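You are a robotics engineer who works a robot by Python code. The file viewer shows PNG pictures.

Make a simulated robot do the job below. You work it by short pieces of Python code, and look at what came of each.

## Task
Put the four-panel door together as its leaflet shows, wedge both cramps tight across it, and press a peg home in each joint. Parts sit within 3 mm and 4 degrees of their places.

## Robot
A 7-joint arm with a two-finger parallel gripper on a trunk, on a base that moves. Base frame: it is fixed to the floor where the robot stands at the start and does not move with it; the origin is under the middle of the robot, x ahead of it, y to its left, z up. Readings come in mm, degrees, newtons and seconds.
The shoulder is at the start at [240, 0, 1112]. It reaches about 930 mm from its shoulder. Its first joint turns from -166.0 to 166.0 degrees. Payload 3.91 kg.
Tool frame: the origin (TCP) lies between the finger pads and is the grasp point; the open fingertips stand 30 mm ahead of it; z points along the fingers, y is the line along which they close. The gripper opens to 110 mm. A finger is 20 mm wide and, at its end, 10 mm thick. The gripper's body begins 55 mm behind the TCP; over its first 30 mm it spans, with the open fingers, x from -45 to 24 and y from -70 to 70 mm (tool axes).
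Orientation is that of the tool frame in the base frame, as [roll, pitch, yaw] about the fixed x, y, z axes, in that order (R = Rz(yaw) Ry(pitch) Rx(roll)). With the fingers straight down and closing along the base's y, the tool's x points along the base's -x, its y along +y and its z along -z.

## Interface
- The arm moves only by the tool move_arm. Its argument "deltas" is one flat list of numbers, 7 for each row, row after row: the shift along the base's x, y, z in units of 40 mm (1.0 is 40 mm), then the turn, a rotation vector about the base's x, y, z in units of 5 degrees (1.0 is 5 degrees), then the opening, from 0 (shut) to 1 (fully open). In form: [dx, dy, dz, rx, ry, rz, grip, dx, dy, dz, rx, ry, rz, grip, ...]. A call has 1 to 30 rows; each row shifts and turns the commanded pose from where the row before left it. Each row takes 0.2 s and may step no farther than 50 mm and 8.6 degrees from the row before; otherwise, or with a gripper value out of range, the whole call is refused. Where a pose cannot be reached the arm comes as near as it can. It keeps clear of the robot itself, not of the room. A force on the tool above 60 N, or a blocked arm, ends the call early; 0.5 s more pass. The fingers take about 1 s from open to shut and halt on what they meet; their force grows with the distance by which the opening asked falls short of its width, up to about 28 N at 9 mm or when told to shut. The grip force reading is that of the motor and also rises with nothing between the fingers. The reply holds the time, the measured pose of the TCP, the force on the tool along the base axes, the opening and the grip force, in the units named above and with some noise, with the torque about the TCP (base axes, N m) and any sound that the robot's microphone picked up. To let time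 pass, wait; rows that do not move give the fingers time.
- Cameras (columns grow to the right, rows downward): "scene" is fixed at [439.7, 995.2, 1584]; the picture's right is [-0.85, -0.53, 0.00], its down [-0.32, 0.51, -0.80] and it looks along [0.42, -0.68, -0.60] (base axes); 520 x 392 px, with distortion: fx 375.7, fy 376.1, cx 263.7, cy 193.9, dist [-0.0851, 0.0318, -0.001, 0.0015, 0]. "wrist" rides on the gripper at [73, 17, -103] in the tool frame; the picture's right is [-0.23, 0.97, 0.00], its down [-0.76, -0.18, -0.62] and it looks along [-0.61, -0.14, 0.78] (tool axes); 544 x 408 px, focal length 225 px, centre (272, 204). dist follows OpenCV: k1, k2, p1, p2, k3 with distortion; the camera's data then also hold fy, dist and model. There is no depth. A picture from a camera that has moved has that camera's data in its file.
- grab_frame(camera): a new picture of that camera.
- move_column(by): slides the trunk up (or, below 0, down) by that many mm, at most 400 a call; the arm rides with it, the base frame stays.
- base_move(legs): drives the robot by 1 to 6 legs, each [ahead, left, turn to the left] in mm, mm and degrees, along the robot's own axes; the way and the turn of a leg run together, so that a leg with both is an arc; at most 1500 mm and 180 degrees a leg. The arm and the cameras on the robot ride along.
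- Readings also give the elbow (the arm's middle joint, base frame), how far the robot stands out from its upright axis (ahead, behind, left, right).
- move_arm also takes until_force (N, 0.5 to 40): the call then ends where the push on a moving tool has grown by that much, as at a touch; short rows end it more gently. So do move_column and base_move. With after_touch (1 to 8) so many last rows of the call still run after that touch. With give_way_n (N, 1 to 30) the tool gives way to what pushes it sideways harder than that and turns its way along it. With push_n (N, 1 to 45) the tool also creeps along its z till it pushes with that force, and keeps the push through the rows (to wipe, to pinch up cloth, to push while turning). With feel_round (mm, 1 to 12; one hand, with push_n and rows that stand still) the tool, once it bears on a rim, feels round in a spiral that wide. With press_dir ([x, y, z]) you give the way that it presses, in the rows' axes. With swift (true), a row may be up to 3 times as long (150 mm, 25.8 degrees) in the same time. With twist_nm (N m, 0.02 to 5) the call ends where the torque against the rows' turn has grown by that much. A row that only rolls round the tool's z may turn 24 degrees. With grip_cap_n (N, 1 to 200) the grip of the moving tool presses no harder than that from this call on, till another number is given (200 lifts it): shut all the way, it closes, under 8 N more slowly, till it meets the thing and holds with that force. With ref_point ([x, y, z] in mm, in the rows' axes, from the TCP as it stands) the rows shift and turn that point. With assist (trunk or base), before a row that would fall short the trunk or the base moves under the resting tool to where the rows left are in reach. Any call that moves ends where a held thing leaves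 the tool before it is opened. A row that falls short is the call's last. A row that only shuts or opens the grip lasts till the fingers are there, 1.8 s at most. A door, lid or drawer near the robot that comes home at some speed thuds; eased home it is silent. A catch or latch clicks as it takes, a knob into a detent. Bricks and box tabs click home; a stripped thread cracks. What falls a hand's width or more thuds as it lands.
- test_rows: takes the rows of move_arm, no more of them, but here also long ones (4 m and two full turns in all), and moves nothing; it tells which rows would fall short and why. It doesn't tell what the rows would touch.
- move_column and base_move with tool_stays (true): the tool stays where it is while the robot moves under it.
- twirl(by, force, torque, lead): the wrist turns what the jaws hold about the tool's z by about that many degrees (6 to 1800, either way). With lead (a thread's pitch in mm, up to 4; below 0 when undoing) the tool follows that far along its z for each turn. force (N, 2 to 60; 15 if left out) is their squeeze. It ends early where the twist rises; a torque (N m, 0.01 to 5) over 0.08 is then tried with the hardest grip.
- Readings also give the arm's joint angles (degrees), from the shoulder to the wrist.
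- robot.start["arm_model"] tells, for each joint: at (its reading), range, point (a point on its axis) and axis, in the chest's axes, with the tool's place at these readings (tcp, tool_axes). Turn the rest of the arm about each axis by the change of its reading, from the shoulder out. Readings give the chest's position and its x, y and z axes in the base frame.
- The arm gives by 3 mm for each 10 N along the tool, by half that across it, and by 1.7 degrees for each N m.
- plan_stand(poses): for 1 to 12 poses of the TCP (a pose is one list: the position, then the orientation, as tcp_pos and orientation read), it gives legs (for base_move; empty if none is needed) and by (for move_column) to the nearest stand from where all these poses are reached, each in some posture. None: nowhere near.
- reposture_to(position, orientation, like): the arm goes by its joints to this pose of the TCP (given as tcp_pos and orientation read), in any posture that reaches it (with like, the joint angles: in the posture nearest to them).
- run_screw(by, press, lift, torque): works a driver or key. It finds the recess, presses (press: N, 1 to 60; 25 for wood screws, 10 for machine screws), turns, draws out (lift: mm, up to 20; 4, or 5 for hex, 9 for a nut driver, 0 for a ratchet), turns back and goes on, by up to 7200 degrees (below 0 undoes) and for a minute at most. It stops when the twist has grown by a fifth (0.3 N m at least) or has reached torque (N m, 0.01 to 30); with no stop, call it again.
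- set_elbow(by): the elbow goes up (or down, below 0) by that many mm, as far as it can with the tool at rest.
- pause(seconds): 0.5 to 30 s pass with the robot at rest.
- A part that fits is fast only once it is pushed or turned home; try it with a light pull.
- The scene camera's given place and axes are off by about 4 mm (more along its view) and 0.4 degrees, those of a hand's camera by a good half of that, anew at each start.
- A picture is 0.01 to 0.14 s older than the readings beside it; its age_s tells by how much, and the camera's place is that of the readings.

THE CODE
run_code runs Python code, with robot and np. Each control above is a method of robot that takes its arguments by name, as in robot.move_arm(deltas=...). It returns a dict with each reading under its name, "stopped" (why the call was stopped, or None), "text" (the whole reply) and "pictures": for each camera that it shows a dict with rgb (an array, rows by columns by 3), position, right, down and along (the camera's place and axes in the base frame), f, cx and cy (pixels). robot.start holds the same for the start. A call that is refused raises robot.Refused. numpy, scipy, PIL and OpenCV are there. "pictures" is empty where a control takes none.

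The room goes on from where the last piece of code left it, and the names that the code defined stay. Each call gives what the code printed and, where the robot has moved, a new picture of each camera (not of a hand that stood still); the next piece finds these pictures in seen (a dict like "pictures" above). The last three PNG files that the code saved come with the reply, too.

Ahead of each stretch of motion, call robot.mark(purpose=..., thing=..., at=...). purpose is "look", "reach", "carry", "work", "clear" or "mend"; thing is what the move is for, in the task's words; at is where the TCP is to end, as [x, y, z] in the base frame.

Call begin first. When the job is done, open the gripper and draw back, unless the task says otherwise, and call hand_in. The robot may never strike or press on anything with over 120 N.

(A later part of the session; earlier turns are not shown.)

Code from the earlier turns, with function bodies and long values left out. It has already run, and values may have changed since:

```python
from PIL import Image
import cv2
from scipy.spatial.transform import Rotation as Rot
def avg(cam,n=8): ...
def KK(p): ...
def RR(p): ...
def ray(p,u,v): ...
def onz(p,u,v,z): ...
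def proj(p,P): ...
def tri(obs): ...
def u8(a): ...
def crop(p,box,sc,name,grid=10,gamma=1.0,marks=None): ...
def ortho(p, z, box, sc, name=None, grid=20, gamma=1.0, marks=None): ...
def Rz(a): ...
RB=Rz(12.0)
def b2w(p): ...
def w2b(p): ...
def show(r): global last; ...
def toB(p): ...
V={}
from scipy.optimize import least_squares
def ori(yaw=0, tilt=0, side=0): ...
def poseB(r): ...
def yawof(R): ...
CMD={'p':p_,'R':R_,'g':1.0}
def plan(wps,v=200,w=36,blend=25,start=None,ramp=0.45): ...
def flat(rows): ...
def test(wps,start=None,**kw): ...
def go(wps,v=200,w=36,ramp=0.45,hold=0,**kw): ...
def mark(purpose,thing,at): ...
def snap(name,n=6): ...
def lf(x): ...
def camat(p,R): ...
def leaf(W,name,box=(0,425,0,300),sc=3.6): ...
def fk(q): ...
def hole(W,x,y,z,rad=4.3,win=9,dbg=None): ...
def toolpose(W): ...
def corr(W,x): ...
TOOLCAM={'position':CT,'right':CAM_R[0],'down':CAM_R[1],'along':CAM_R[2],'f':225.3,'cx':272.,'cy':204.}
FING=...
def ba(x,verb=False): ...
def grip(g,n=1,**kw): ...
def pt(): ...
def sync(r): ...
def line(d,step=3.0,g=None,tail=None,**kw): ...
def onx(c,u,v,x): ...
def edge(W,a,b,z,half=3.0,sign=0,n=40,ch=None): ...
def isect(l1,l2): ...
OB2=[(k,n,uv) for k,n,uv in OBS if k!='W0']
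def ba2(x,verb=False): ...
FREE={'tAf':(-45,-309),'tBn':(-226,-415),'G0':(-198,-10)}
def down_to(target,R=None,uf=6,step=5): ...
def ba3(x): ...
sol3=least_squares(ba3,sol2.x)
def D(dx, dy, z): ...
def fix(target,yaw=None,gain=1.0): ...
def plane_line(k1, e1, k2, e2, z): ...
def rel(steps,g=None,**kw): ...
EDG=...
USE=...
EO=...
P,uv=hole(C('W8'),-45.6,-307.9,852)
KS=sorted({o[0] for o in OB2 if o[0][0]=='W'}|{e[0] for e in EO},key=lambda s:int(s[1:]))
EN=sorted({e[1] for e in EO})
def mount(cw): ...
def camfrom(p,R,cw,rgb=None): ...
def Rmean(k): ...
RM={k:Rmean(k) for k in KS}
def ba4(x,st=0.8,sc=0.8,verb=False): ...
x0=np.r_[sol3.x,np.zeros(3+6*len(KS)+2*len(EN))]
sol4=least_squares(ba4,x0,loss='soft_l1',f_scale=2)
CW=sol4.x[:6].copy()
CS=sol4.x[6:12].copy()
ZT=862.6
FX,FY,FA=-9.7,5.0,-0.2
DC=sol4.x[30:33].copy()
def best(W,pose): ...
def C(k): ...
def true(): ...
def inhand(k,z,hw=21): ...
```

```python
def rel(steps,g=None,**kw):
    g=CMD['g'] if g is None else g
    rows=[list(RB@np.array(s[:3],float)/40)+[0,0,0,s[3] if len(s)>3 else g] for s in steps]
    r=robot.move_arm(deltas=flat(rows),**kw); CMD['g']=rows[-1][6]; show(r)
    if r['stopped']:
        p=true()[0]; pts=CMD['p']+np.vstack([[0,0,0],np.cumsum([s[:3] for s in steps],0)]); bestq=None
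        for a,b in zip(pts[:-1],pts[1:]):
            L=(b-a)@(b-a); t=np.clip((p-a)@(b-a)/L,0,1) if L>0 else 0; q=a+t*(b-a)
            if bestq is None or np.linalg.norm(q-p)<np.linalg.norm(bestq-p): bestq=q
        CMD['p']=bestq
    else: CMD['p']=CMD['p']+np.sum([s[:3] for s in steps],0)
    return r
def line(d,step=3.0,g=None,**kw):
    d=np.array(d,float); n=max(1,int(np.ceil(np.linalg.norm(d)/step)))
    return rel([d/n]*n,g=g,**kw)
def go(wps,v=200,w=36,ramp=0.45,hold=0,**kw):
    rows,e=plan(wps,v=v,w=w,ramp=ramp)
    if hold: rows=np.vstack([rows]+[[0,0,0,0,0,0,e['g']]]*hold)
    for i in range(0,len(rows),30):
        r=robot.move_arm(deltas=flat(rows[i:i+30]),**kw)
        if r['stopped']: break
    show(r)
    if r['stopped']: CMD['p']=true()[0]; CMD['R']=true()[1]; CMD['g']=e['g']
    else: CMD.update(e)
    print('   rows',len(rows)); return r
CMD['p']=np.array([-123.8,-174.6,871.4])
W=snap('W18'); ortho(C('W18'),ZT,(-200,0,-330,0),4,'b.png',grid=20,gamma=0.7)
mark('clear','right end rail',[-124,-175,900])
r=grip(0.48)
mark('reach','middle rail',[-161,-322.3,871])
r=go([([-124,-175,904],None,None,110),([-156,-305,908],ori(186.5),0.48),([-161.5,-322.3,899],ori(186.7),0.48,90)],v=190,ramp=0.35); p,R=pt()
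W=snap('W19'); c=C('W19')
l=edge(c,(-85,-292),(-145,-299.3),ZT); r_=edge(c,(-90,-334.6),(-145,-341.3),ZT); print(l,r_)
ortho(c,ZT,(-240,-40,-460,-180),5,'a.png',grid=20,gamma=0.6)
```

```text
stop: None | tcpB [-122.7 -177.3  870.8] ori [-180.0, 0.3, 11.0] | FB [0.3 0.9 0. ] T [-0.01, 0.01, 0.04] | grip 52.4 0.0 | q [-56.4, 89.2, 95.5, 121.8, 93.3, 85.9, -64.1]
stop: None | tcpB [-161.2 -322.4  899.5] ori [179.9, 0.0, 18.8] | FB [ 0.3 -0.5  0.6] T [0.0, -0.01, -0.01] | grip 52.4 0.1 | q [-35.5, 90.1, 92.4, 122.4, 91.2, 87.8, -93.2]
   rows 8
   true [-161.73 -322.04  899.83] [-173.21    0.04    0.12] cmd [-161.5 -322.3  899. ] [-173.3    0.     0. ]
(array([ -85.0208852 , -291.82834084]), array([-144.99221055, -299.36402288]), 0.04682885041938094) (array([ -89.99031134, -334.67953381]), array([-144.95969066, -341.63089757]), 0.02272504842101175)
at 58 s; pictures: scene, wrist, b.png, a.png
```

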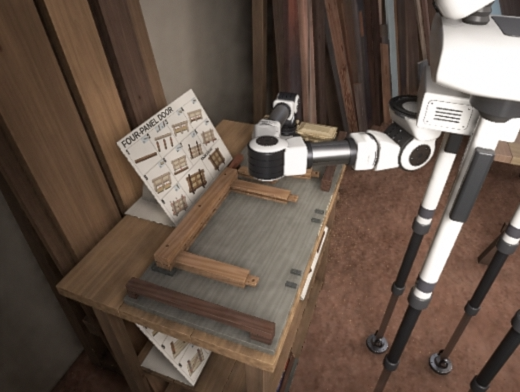

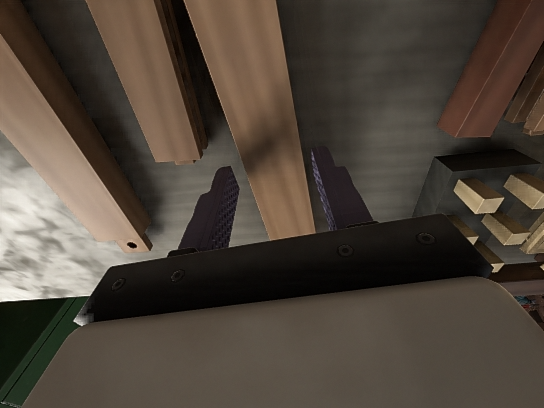

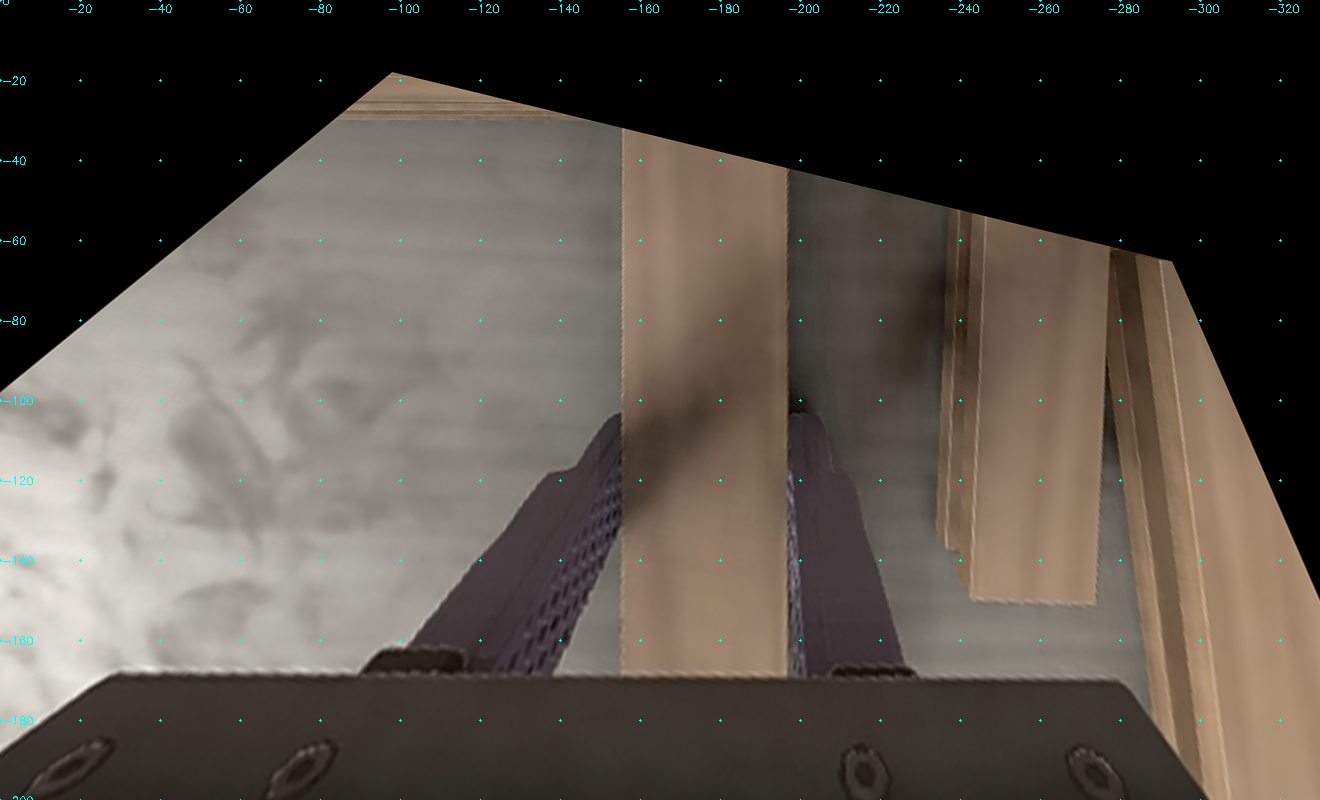

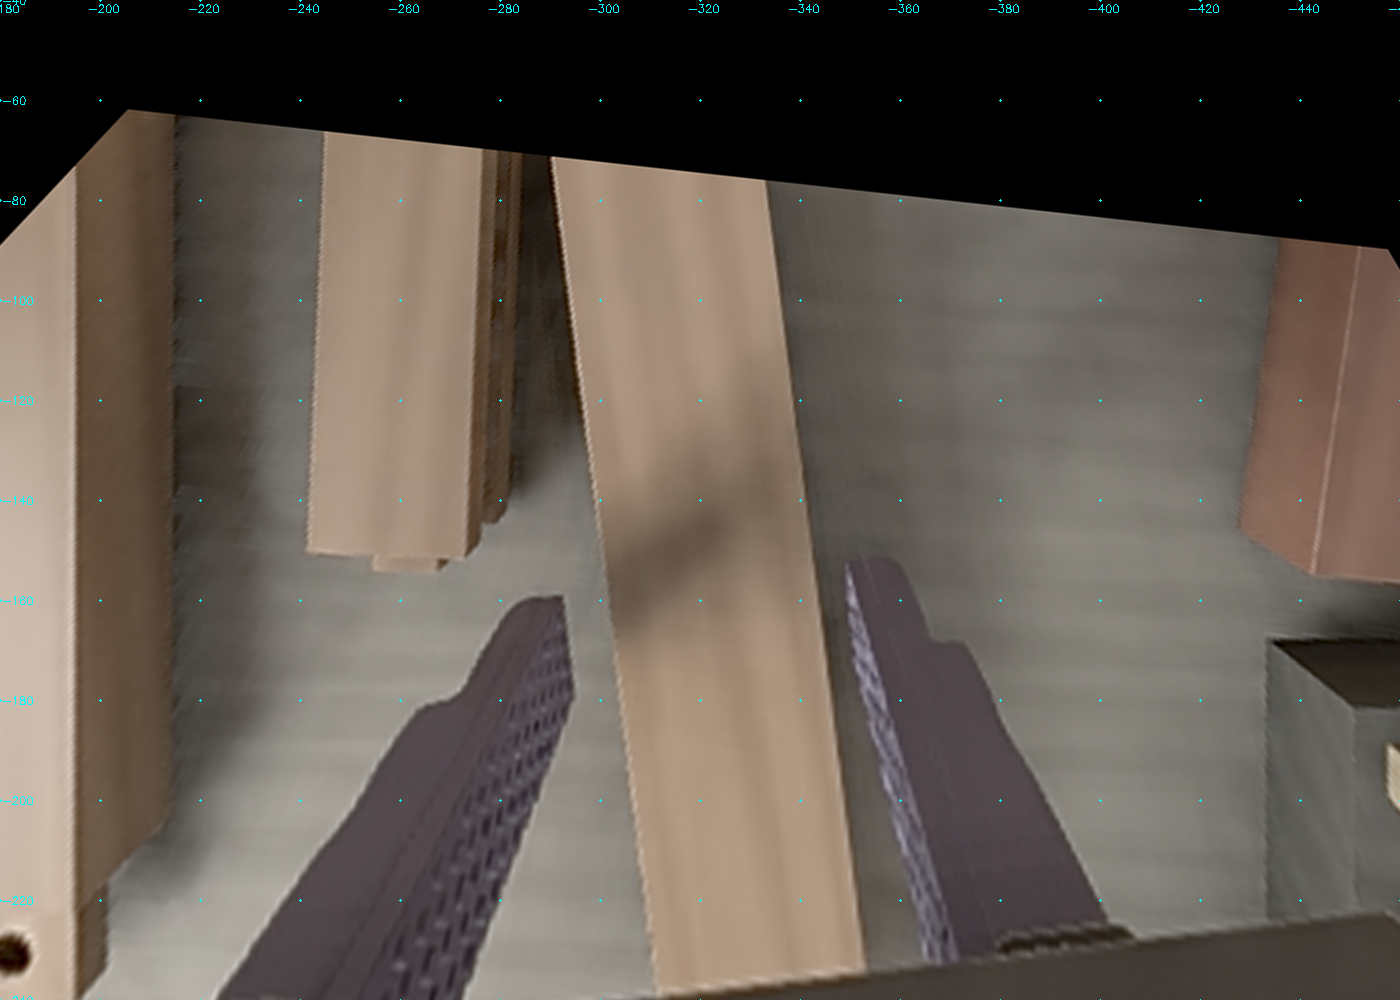

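```python
r=down_to([-161.5,-322.4,871]); pt()
if not r['stopped']:
    r=grip(0.0); pg,Rg=pt(); W=snap('W20'); inhand('W20',pg[2]-ZT)
    u=Rz(6.8)@[1,0,0]; offA=(np.array([-61.4,-310.6,0])-pg)[:2]@u[:2]; print('shoulder ahead',offA)
    T=D(-16-offA-36,0,pg[2]+4); print(T)
    mark('carry','middle rail',D(-16-offA,0,pg[2]))
    wp=[([-162,-322,910],None,0,110),([-164,-275,920],ori(185),0),(T+[-2,-45,38],ori(180+FA),0),(T,None,0,110)]
    r=go(wp,v=220); pt(); W=snap('W21'); inhand('W21',pg[2]-ZT)
    ortho(C('W21'),ZT,(-240,-20,-220,220),3.5,'a.png',grid=20,gamma=0.7)
```

```text
d [  0.23  -0.36 -28.83]
stop: None | tcpB [-160.4 -321.4  870.7] ori [179.8, 0.0, 18.8] | FB [ 0.4 -0.7 -0.4] T [-0.02, 0.02, 0.0] | grip 52.4 0.0 | q [-35.3, 88.3, 95.9, 121.7, 94.6, 85.7, -93.1]
   true [-160.67 -322.59  870.6 ] [-173.18    0.06    0.19] cmd [-161.27 -322.66  870.17] [-173.3    0.     0. ]
stop: None | tcpB [-160.4 -321.5  870.4] ori [179.8, 0.0, 18.8] | FB [-0.2  0.2  0.4] T [0.02, -0.02, -0.01] | grip 41.6 28.0 | q [-35.3, 88.3, 95.9, 121.7, 94.7, 85.7, -93.1]
   true [-160.69 -322.69  870.3 ] [-173.18    0.06    0.19] cmd [-161.27 -322.66  870.17] [-173.3    0.     0. ]
W20 [[75.0, -21.21], [15.0, -20.86]] [[70.0, 20.57], [15.0, 20.96]]
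shoulder ahead 100.02725114720903
[-161.72632495    5.53067414  874.30208118]
stop: None | tcpB [-160.8    5.   873.8] ori [179.9, 0.1, 11.9] | FB [ 0.4 -0.7 -1.8] T [0.0, -0.01, 0.0] | grip 41.6 28.2 | q [-83.6, 89.4, 95.8, 123.7, 93.7, 85.5, -39.8]
   rows 14
   true [-161.32    4.78  873.46] [179.95   0.01   0.1 ] cmd [-161.73    5.53  874.3 ] [179.8   0.    0. ]
W21 [[75.0, -21.15], [15.0, -20.81]] [[70.0, 20.69], [15.0, 21.01]]
at 64 s; pictures: scene, wrist, a.png
```

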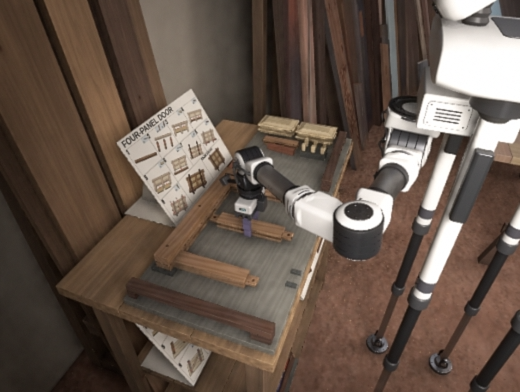

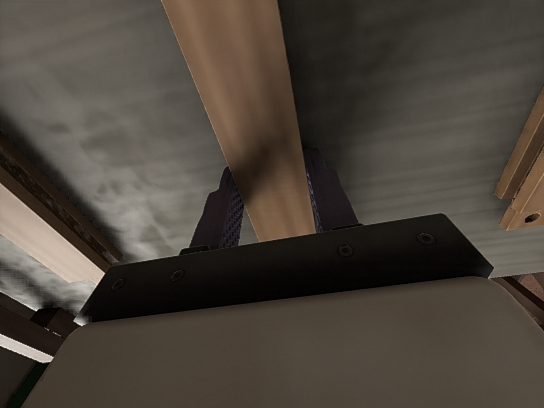

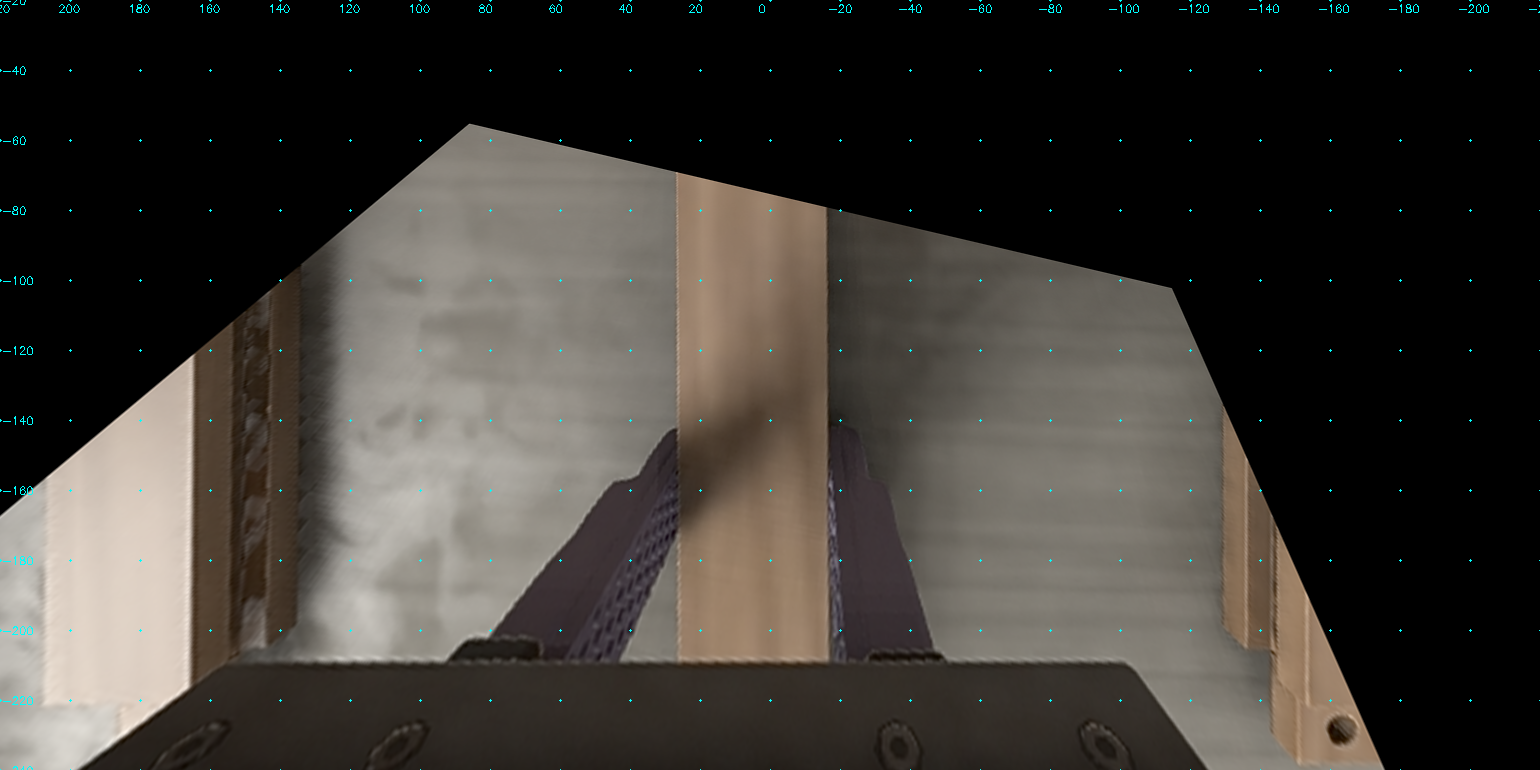

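```python
mark('work','middle rail',D(-116,0,870))
r=rel([(1.5,0.4,-2.2),(2,0.2,-1.0)]+[(4,0,0)]*9,until_force=10); pt(); W=snap('W22')
ortho(C('W22'),ZT,(-200,0,-220,220),3.5,'a.png',grid=20,gamma=0.7)
```

```text
stop: stopped in row 8: the force on the tool changed by as much as was asked; the commanded pose now lies on the row's line, as far along as the tool got | tcpB [-143.8    5.7  870.4] ori [179.9, 0.2, 11.9] | FB [ 0.1  0.8 -1.3] T [-0.03, 0.1, 0.02] | grip 41.6 28.1 | q [-81.3, 89.2, 96.0, 120.6, 93.7, 85.2, -39.0]
   true [-143.59    6.05  870.67] [179.93  -0.08   0.09] cmd [-143.59    6.13  871.1 ] [179.8   0.    0. ]
at 66 s; pictures: scene, wrist, a.png
```

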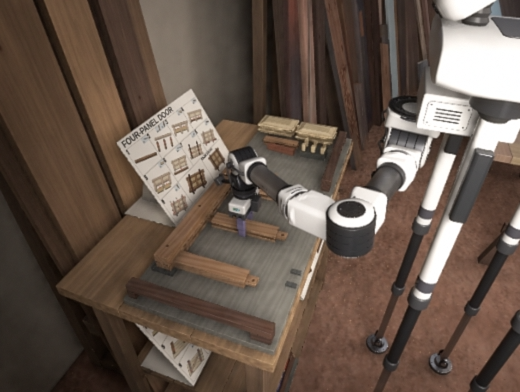

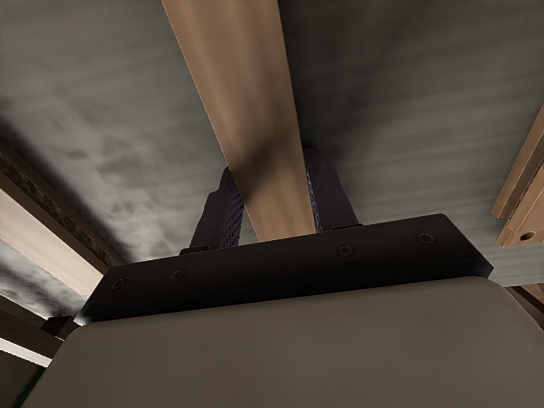

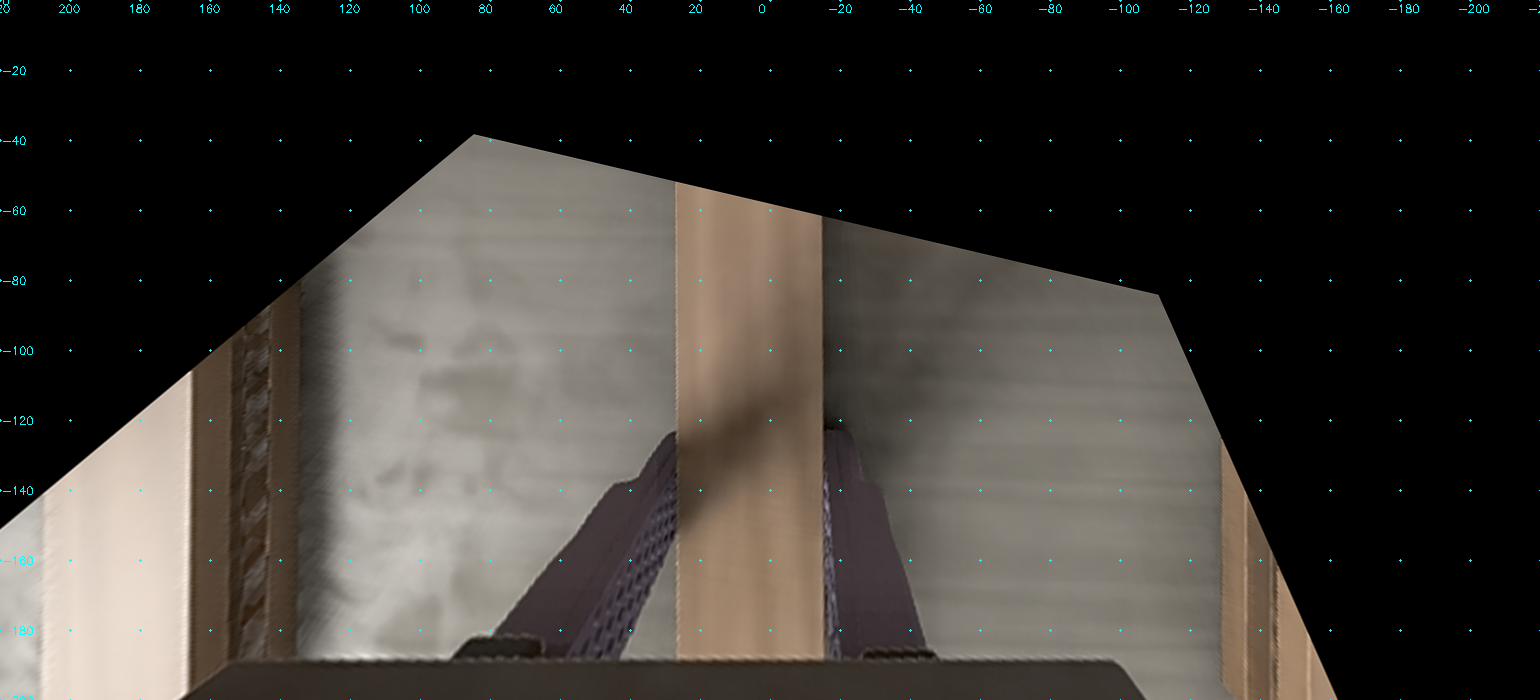

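```python
mark('work','middle rail',D(-116,0,870))
r=go([(CMD['p']+[-1.5,-1.1,0],Rz(-0.3)@CMD['R'],None,20)],ramp=0.2); pt()
r=line([25,0,0],step=4,until_force=10); pt()
```

```text
stop: None | tcpB [-145.9    3.4  870.6] ori [179.9, 0.2, 11.6] | FB [-0.6  1.  -1.8] T [-0.01, 0.07, 0.04] | grip 41.6 28.3 | q [-81.3, 89.3, 96.0, 120.8, 93.5, 85.4, -38.8]
   rows 2
   true [-146.09    3.77  870.88] [179.54  -0.21   0.1 ] cmd [-145.09    5.03  871.1 ] [179.5   0.    0. ]
stop: None | tcpB [-124.     4.4  872.5] ori [179.9, 0.4, 11.6] | FB [-6.3  0.3 -1.6] T [-0.06, 0.11, 0.06] | grip 41.6 28.3 | q [-78.2, 89.3, 95.7, 116.7, 92.9, 85.6, -37.8]
   true [-123.83    4.21  873.02] [179.58  -0.39   0.16] cmd [-120.09    5.03  871.1 ] [179.5   0.    0. ]
at 68 s; pictures: scene, wrist
```

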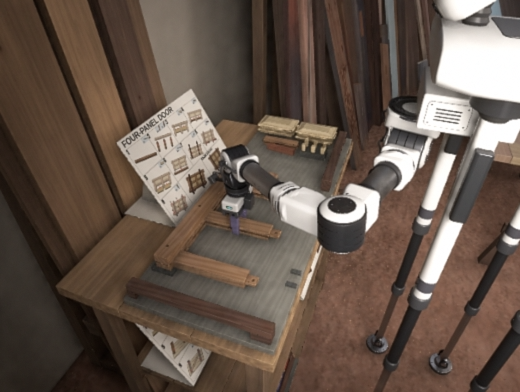

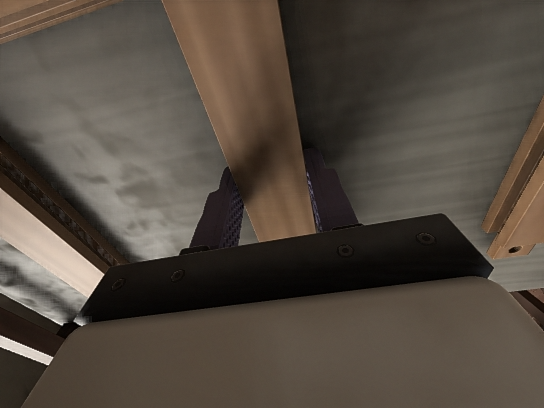

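```python
W=snap('W23'); ortho(C('W23'),ZT,(-200,0,-220,220),3.5,'c.png',grid=20,gamma=0.7)
crop(V['W7'],(385,0,544,250),7,'a.png',grid=10,gamma=0.8)
crop(V['W1'],(115,135,245,260),10,'b.png',grid=5,gamma=0.9)
```

```text
at 68 s; pictures: c.png, a.png, b.png
```

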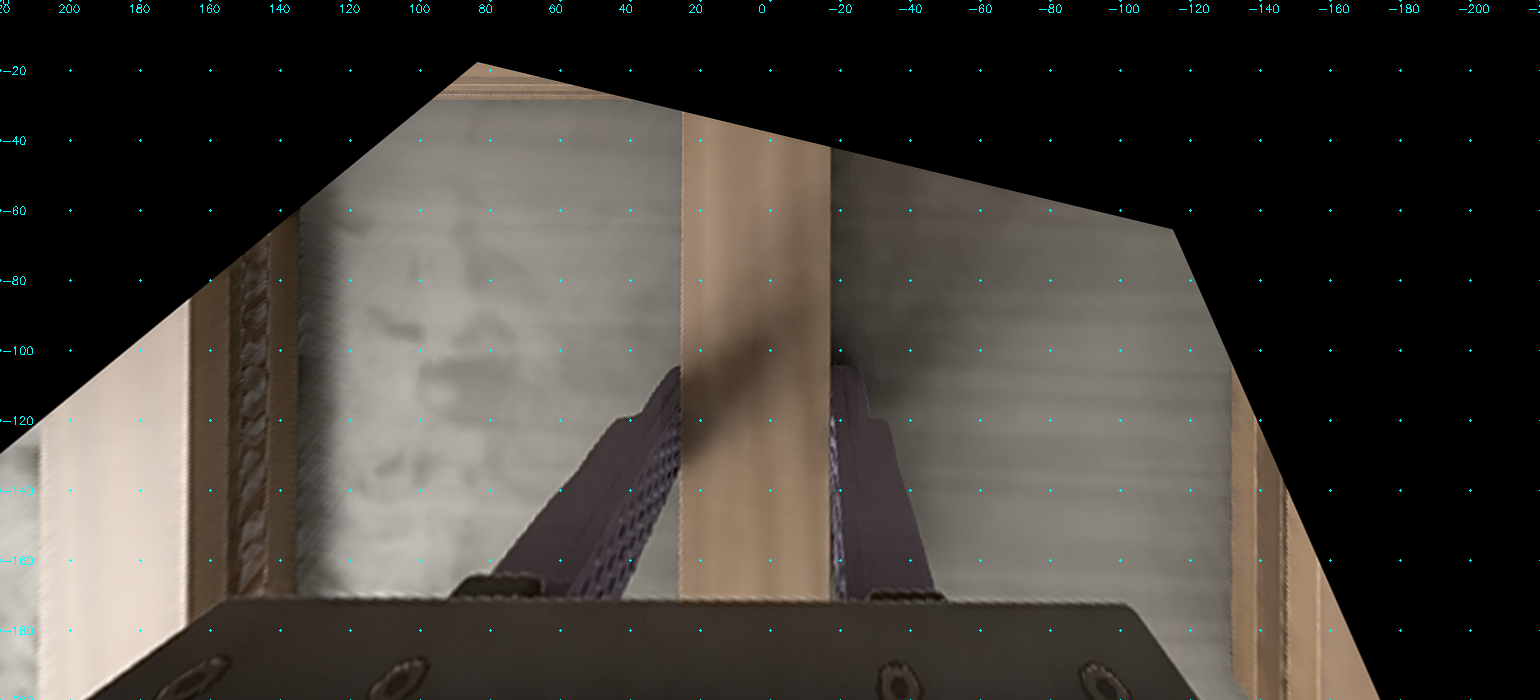

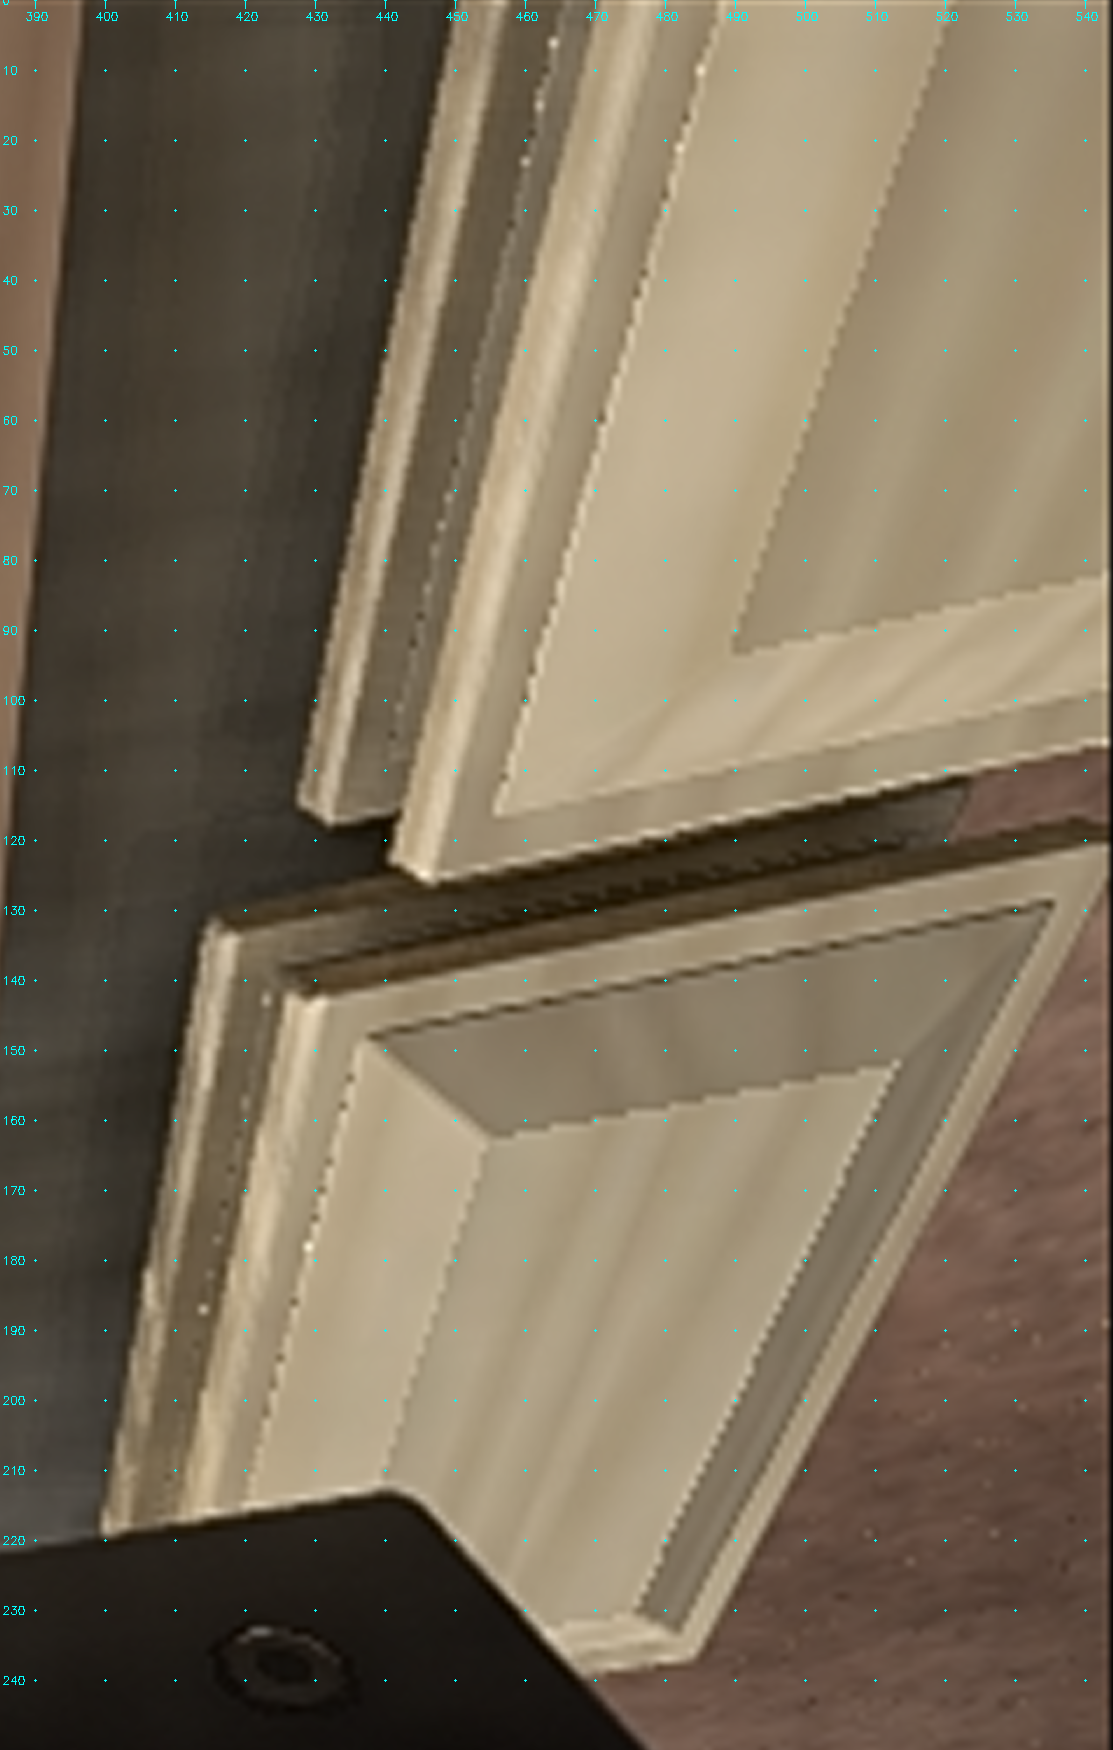

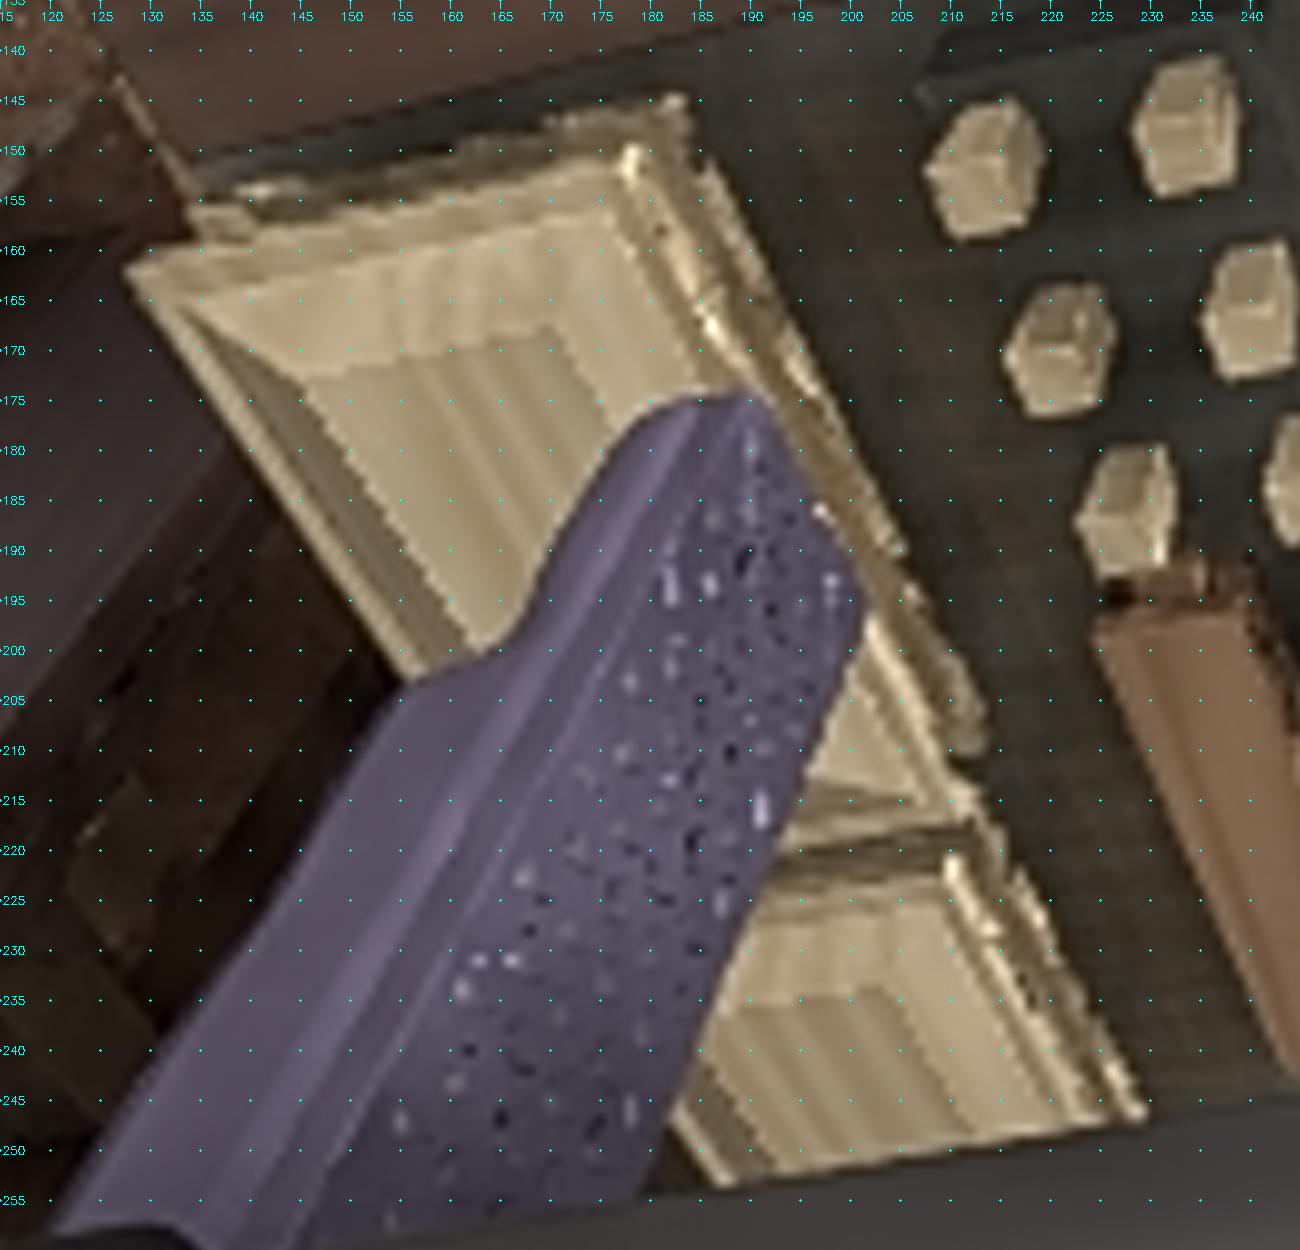

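```python
a,b=C('W7'),C('W1')
for n,u,v in [('N near-right tongue',(484,237),(127.5,161.8)),('N near-right field top',(475,230.5),(145.7,172.7)),('N near-right field base',(482,233.5),(132,165)),('N far-left tongue',(431,142.3),(210,216.5)),('N far-left base',(437,148),(207.5,215)),('F near-left tongue',(447,126),(209.5,223)),('F near-left field',(489.5,93.5),(203.5,233.7)),('F near-left base',(455.5,116.5),(207,225)),('N lower far-left',(419,133),(212,210))]:
    X,e=tri([(a,*u),(b,*v)]); print(n,X.round(1),e)
o1=ortho(a,872,(-300,-20,-680,-520),4,None,grid=20); o2=ortho(b,872,(-300,-20,-680,-520),4,None,grid=20)
Image.fromarray(np.hstack([o1,o2])).save('a.png')
```

```text
N near-right tongue [-284.5 -646.3  886.1] [0.35, 0.35]
N near-right field top [-260.6 -624.   892.2] [0.27, 0.27]
N near-right field base [-277.3 -642.2  885.9] [0.65, 0.65]
N far-left tongue [-134.5 -556.1  884.8] [1.47, 1.47]
N far-left base [-140.3 -560.   886.6] [0.17, 0.17]
F near-left tongue [-119.6 -563.5  887.9] [0.62, 0.62]
F near-left field [ -97.  -585.6  893. ] [0.6, 0.6]
F near-left base [-113.9 -571.2  885.6] [1.55, 1.55]
N lower far-left [-134.2 -556.3  863.4] [1.7, 1.7]
at 68 s; pictures: a.png
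```

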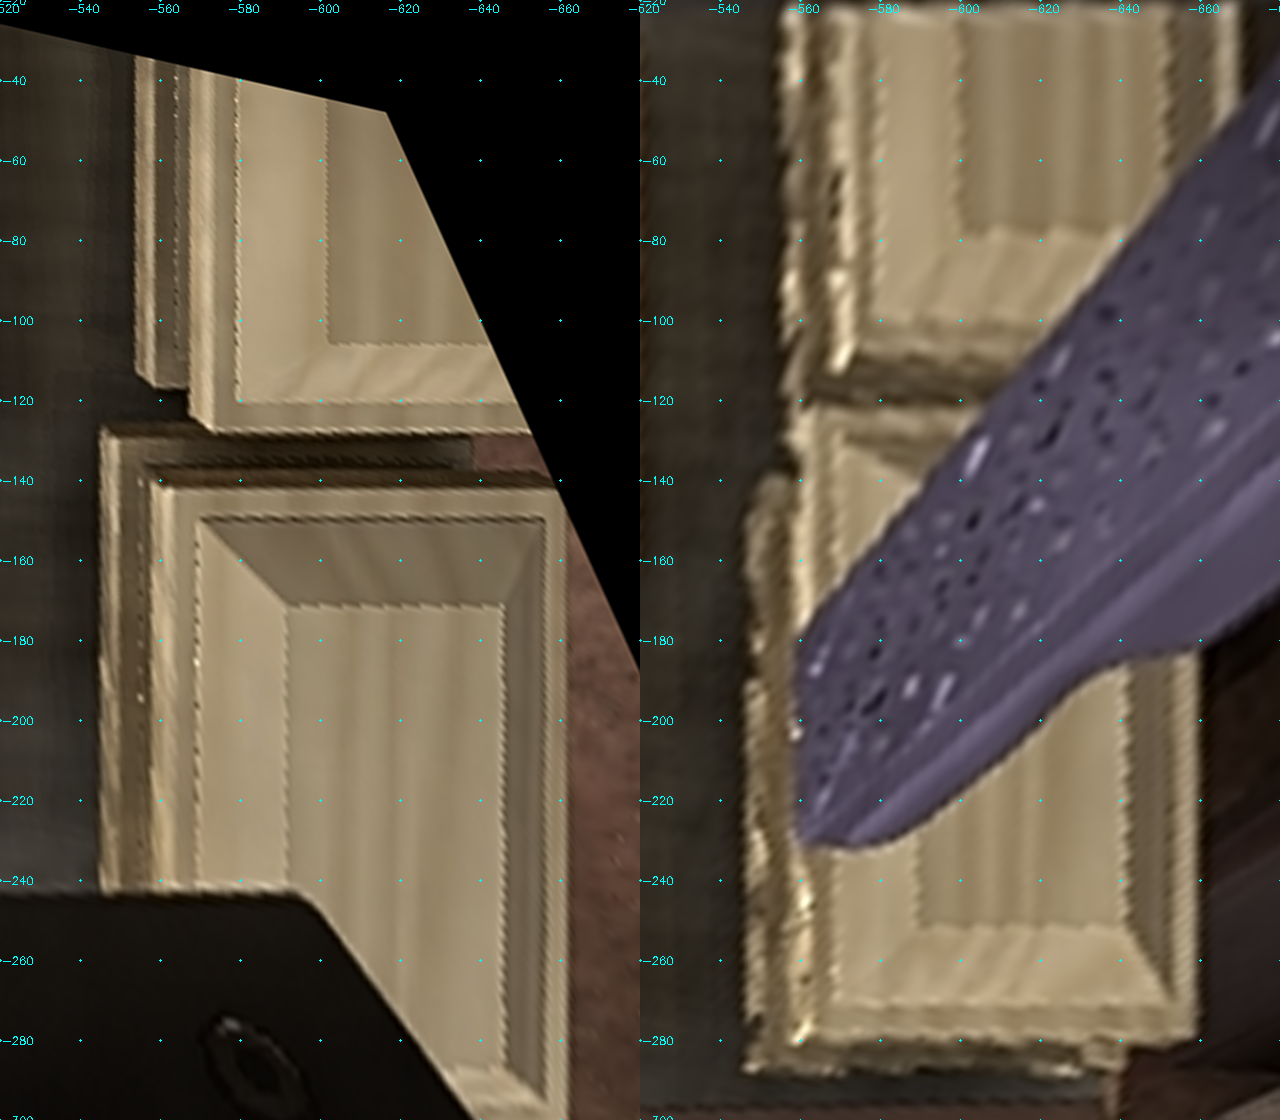

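```python
crop(V['W1'],(415,22,485,72),14,'a.png',grid=5,gamma=0.9)
crop(V['W0'],(458,182,508,216),20,'b.png',grid=5,gamma=0.9)
crop(V['W6'],(20,262,100,312),14,'c.png',grid=5,gamma=0.9)
```

```text
at 68 s; pictures: a.png, b.png, c.png
```

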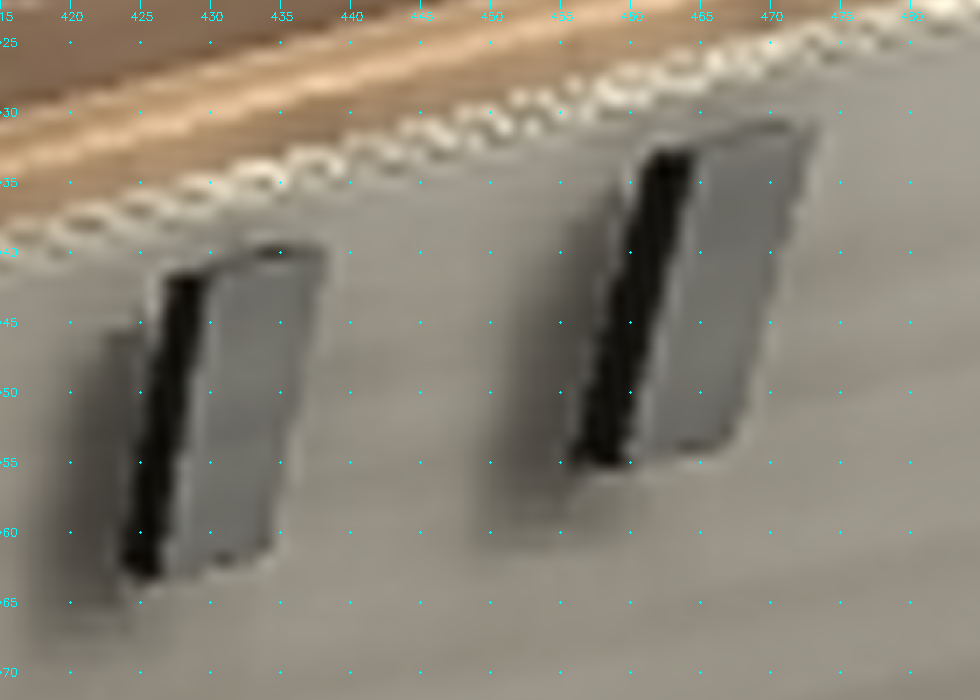

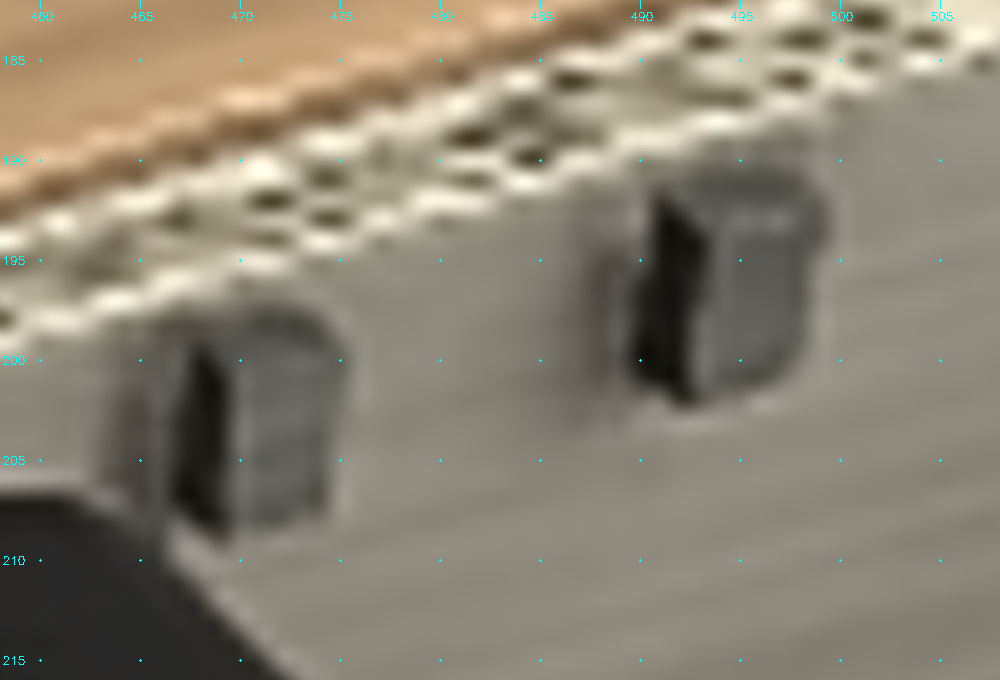

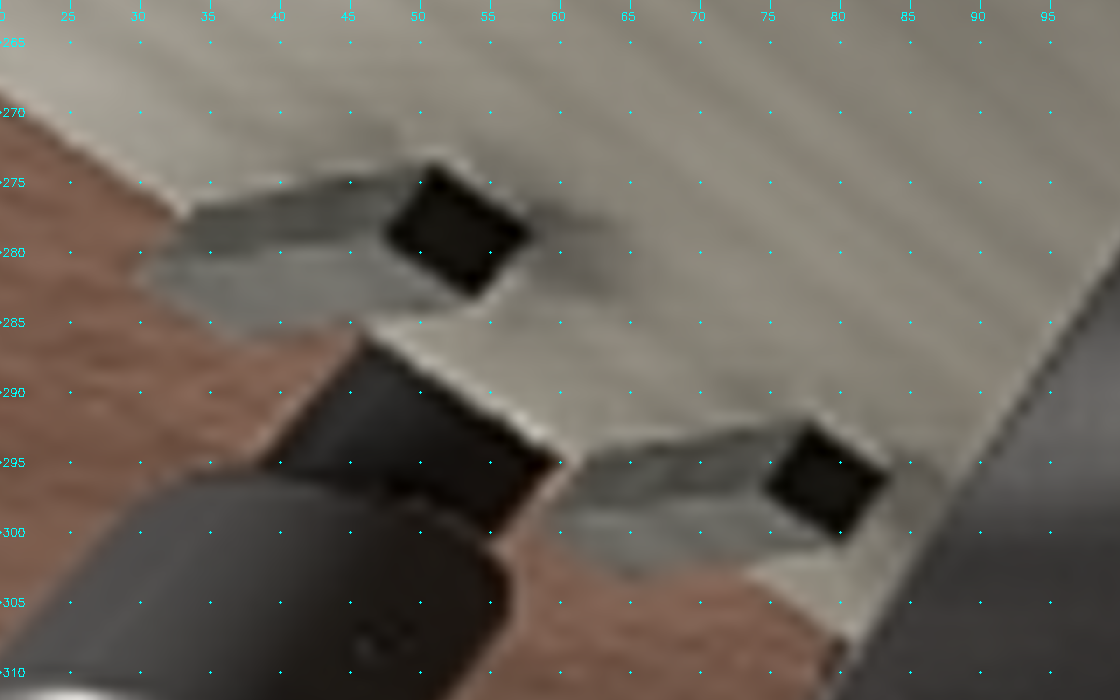

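```python
a,b=C('W1'),C('W6')
for n,u,v in [('in blk far top +y',(467.3,53.8),(47.3,278.7)),('in blk far top -y',(459.5,55.5),(54,283.5)),('in blk far bot -y',(456,54.5),(58.3,278.5)),('out far top +y',(434.3,61.5),(74.3,296.5)),('out far top -y',(426.5,63.5),(80,301)),('out far bot -y',(423.7,62.3),(83.7,296.3))]:
    X,e=tri([(a,*u),(b,*v)]); print(n,X.round(1),e)
print(onz(a,473.5,31,846),onz(a,438.5,39.7,846))
test([([-124,4,910],None,0.48),([-209,-600,960],ori(180),1),([-209,-600,904],None,None),([-209,-600,950],None,None),([-272,-86,900],ori(90),None),([-272,-86,872],None,None),([-92,-86,872],None,None)])
test([([-124,4,910],None,0.48),([-44,-610,960],ori(180),1),([-44,-610,881],None,None),([-44,-610,950],None,None),([-272,94,900],ori(90),None),([-272,94,872],None,None),([-92,94,872],None,None)])
```

```text
in blk far top +y [-316.   -97.7  847.8] [0.15, 0.15]
in blk far top -y [-316.3 -108.2  848.1] [0.09, 0.09]
in blk far bot -y [-316.9 -108.6  840.5] [0.0, 0.0]
out far top +y [-316.3 -141.7  847.7] [0.15, 0.15]
out far top -y [-316.4 -152.8  848.5] [0.15, 0.15]
out far bot -y [-316.9 -153.4  841.1] [0.2, 0.2]
[-342.15825453  -96.28271956  846.        ] [-342.35187082 -140.81041328  846.        ]
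41 rows: would fall short: row 17 (row 17: joint 4 at its end (1 is at the shoulder); short by 67.0 mm and 12.0 degrees; another posture of the arm reaches the last pose; with assist the robot looks for a place from which the rows are in reach)
48 rows: every row is in reach
at 68 s; pictures: scene, wrist
```

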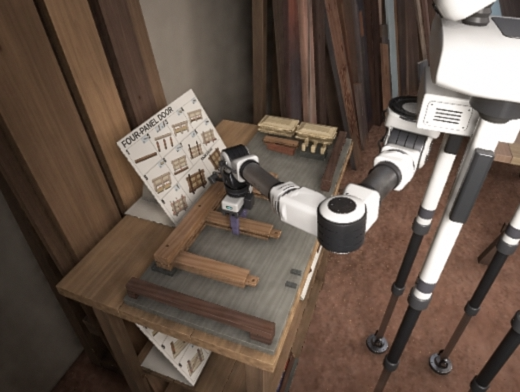

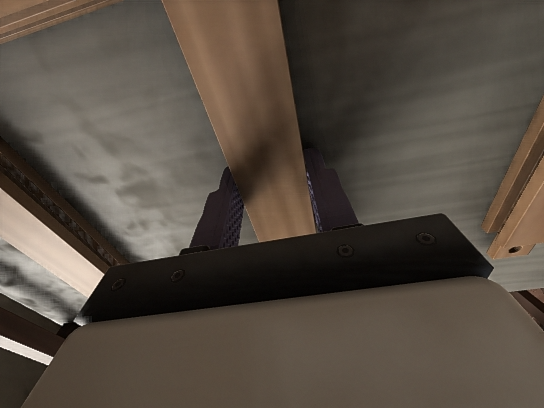

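```python
mark('clear','middle rail',[-125,4,925])
r=rel([(-3.5,0,0,0.5),(0,0,0,0.5)])
r=go([([-125,4,925],None,0.6)],v=130,ramp=0.3)
p0,R0_=true()
mark('reach','first panel',[-209,-600,904])
r=robot.base_move(legs=[[-55,-30,0]]); show(r); print(r['text'])
p1,R1=true(); dR=Rz(yawof(R1)[0]-yawof(R0_)[0]); print(p1-p0,yawof(R1)-yawof(R0_))
CMD['p']=CMD['p']+(p1-p0); CMD['R']=dR@CMD['R']
W=snap('W24'); ortho(C('W24'),ZT,(-330,-60,-260,240),3,'a.png',grid=20,gamma=0.7)
```

```text
stop: None | tcpB [-124.9    3.4  871.3] ori [-179.9, 0.0, 11.6] | FB [ 1.2 -0.1 -0.8] T [0.0, 0.0, -0.02] | grip 55.5 0.0 | q [-78.6, 89.3, 95.7, 117.3, 93.4, 85.3, -38.1]
stop: None | tcpB [-126.1    3.5  926.7] ori [179.9, 0.4, 11.4] | FB [ 0.7  0.7 -0.3] T [-0.01, 0.02, -0.01] | grip 68.8 0.1 | q [-78.8, 93.3, 89.8, 117.5, 86.7, 89.0, -37.7]
   rows 4
stop: None | tcpB [-182.5  -26.3  926.9] ori [179.9, 0.4, 11.5] | FB [ 0.2 -1.5  0.8] T [0.02, 0.02, 0.01] | grip 65.7 0.1 | q [-78.8, 93.3, 89.8, 117.5, 86.7, 89.0, -37.8]
t: 72.0
tcp_pos: [881.0, 290.3, 926.9]
orientation: [179.9, 0.4, 11.5]
ft_force: [0.5, -1.4, 0.8]
wrist_torque: [0.02, 0.02, 0.01]
grip_width: 65.7
grasp_force: 0.1
joint angles: [-78.8, 93.3, 89.8, 117.5, 86.7, 89.0, -37.8]
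elbow: [545.7, 419.4, 1137.0]
trunk travel left (down, up): [-632.0, 51.0]
robot x, y, heading: [284.5, 6.5, 12.6]
stands out: [747.0, 340.0, 414.0, 340.0]
chest position: [418.7, 37.0, 1116.1]
chest axes: [[0.9761, 0.2172, 0.0003], [-0.2172, 0.9761, 0.0002], [-0.0003, -0.0003, 1.0]]
[-55.44798025 -29.38867844   0.31188353] [ 0.16055629 -0.00913511 -0.01194699]
at 72 s; pictures: scene, wrist, a.png
```

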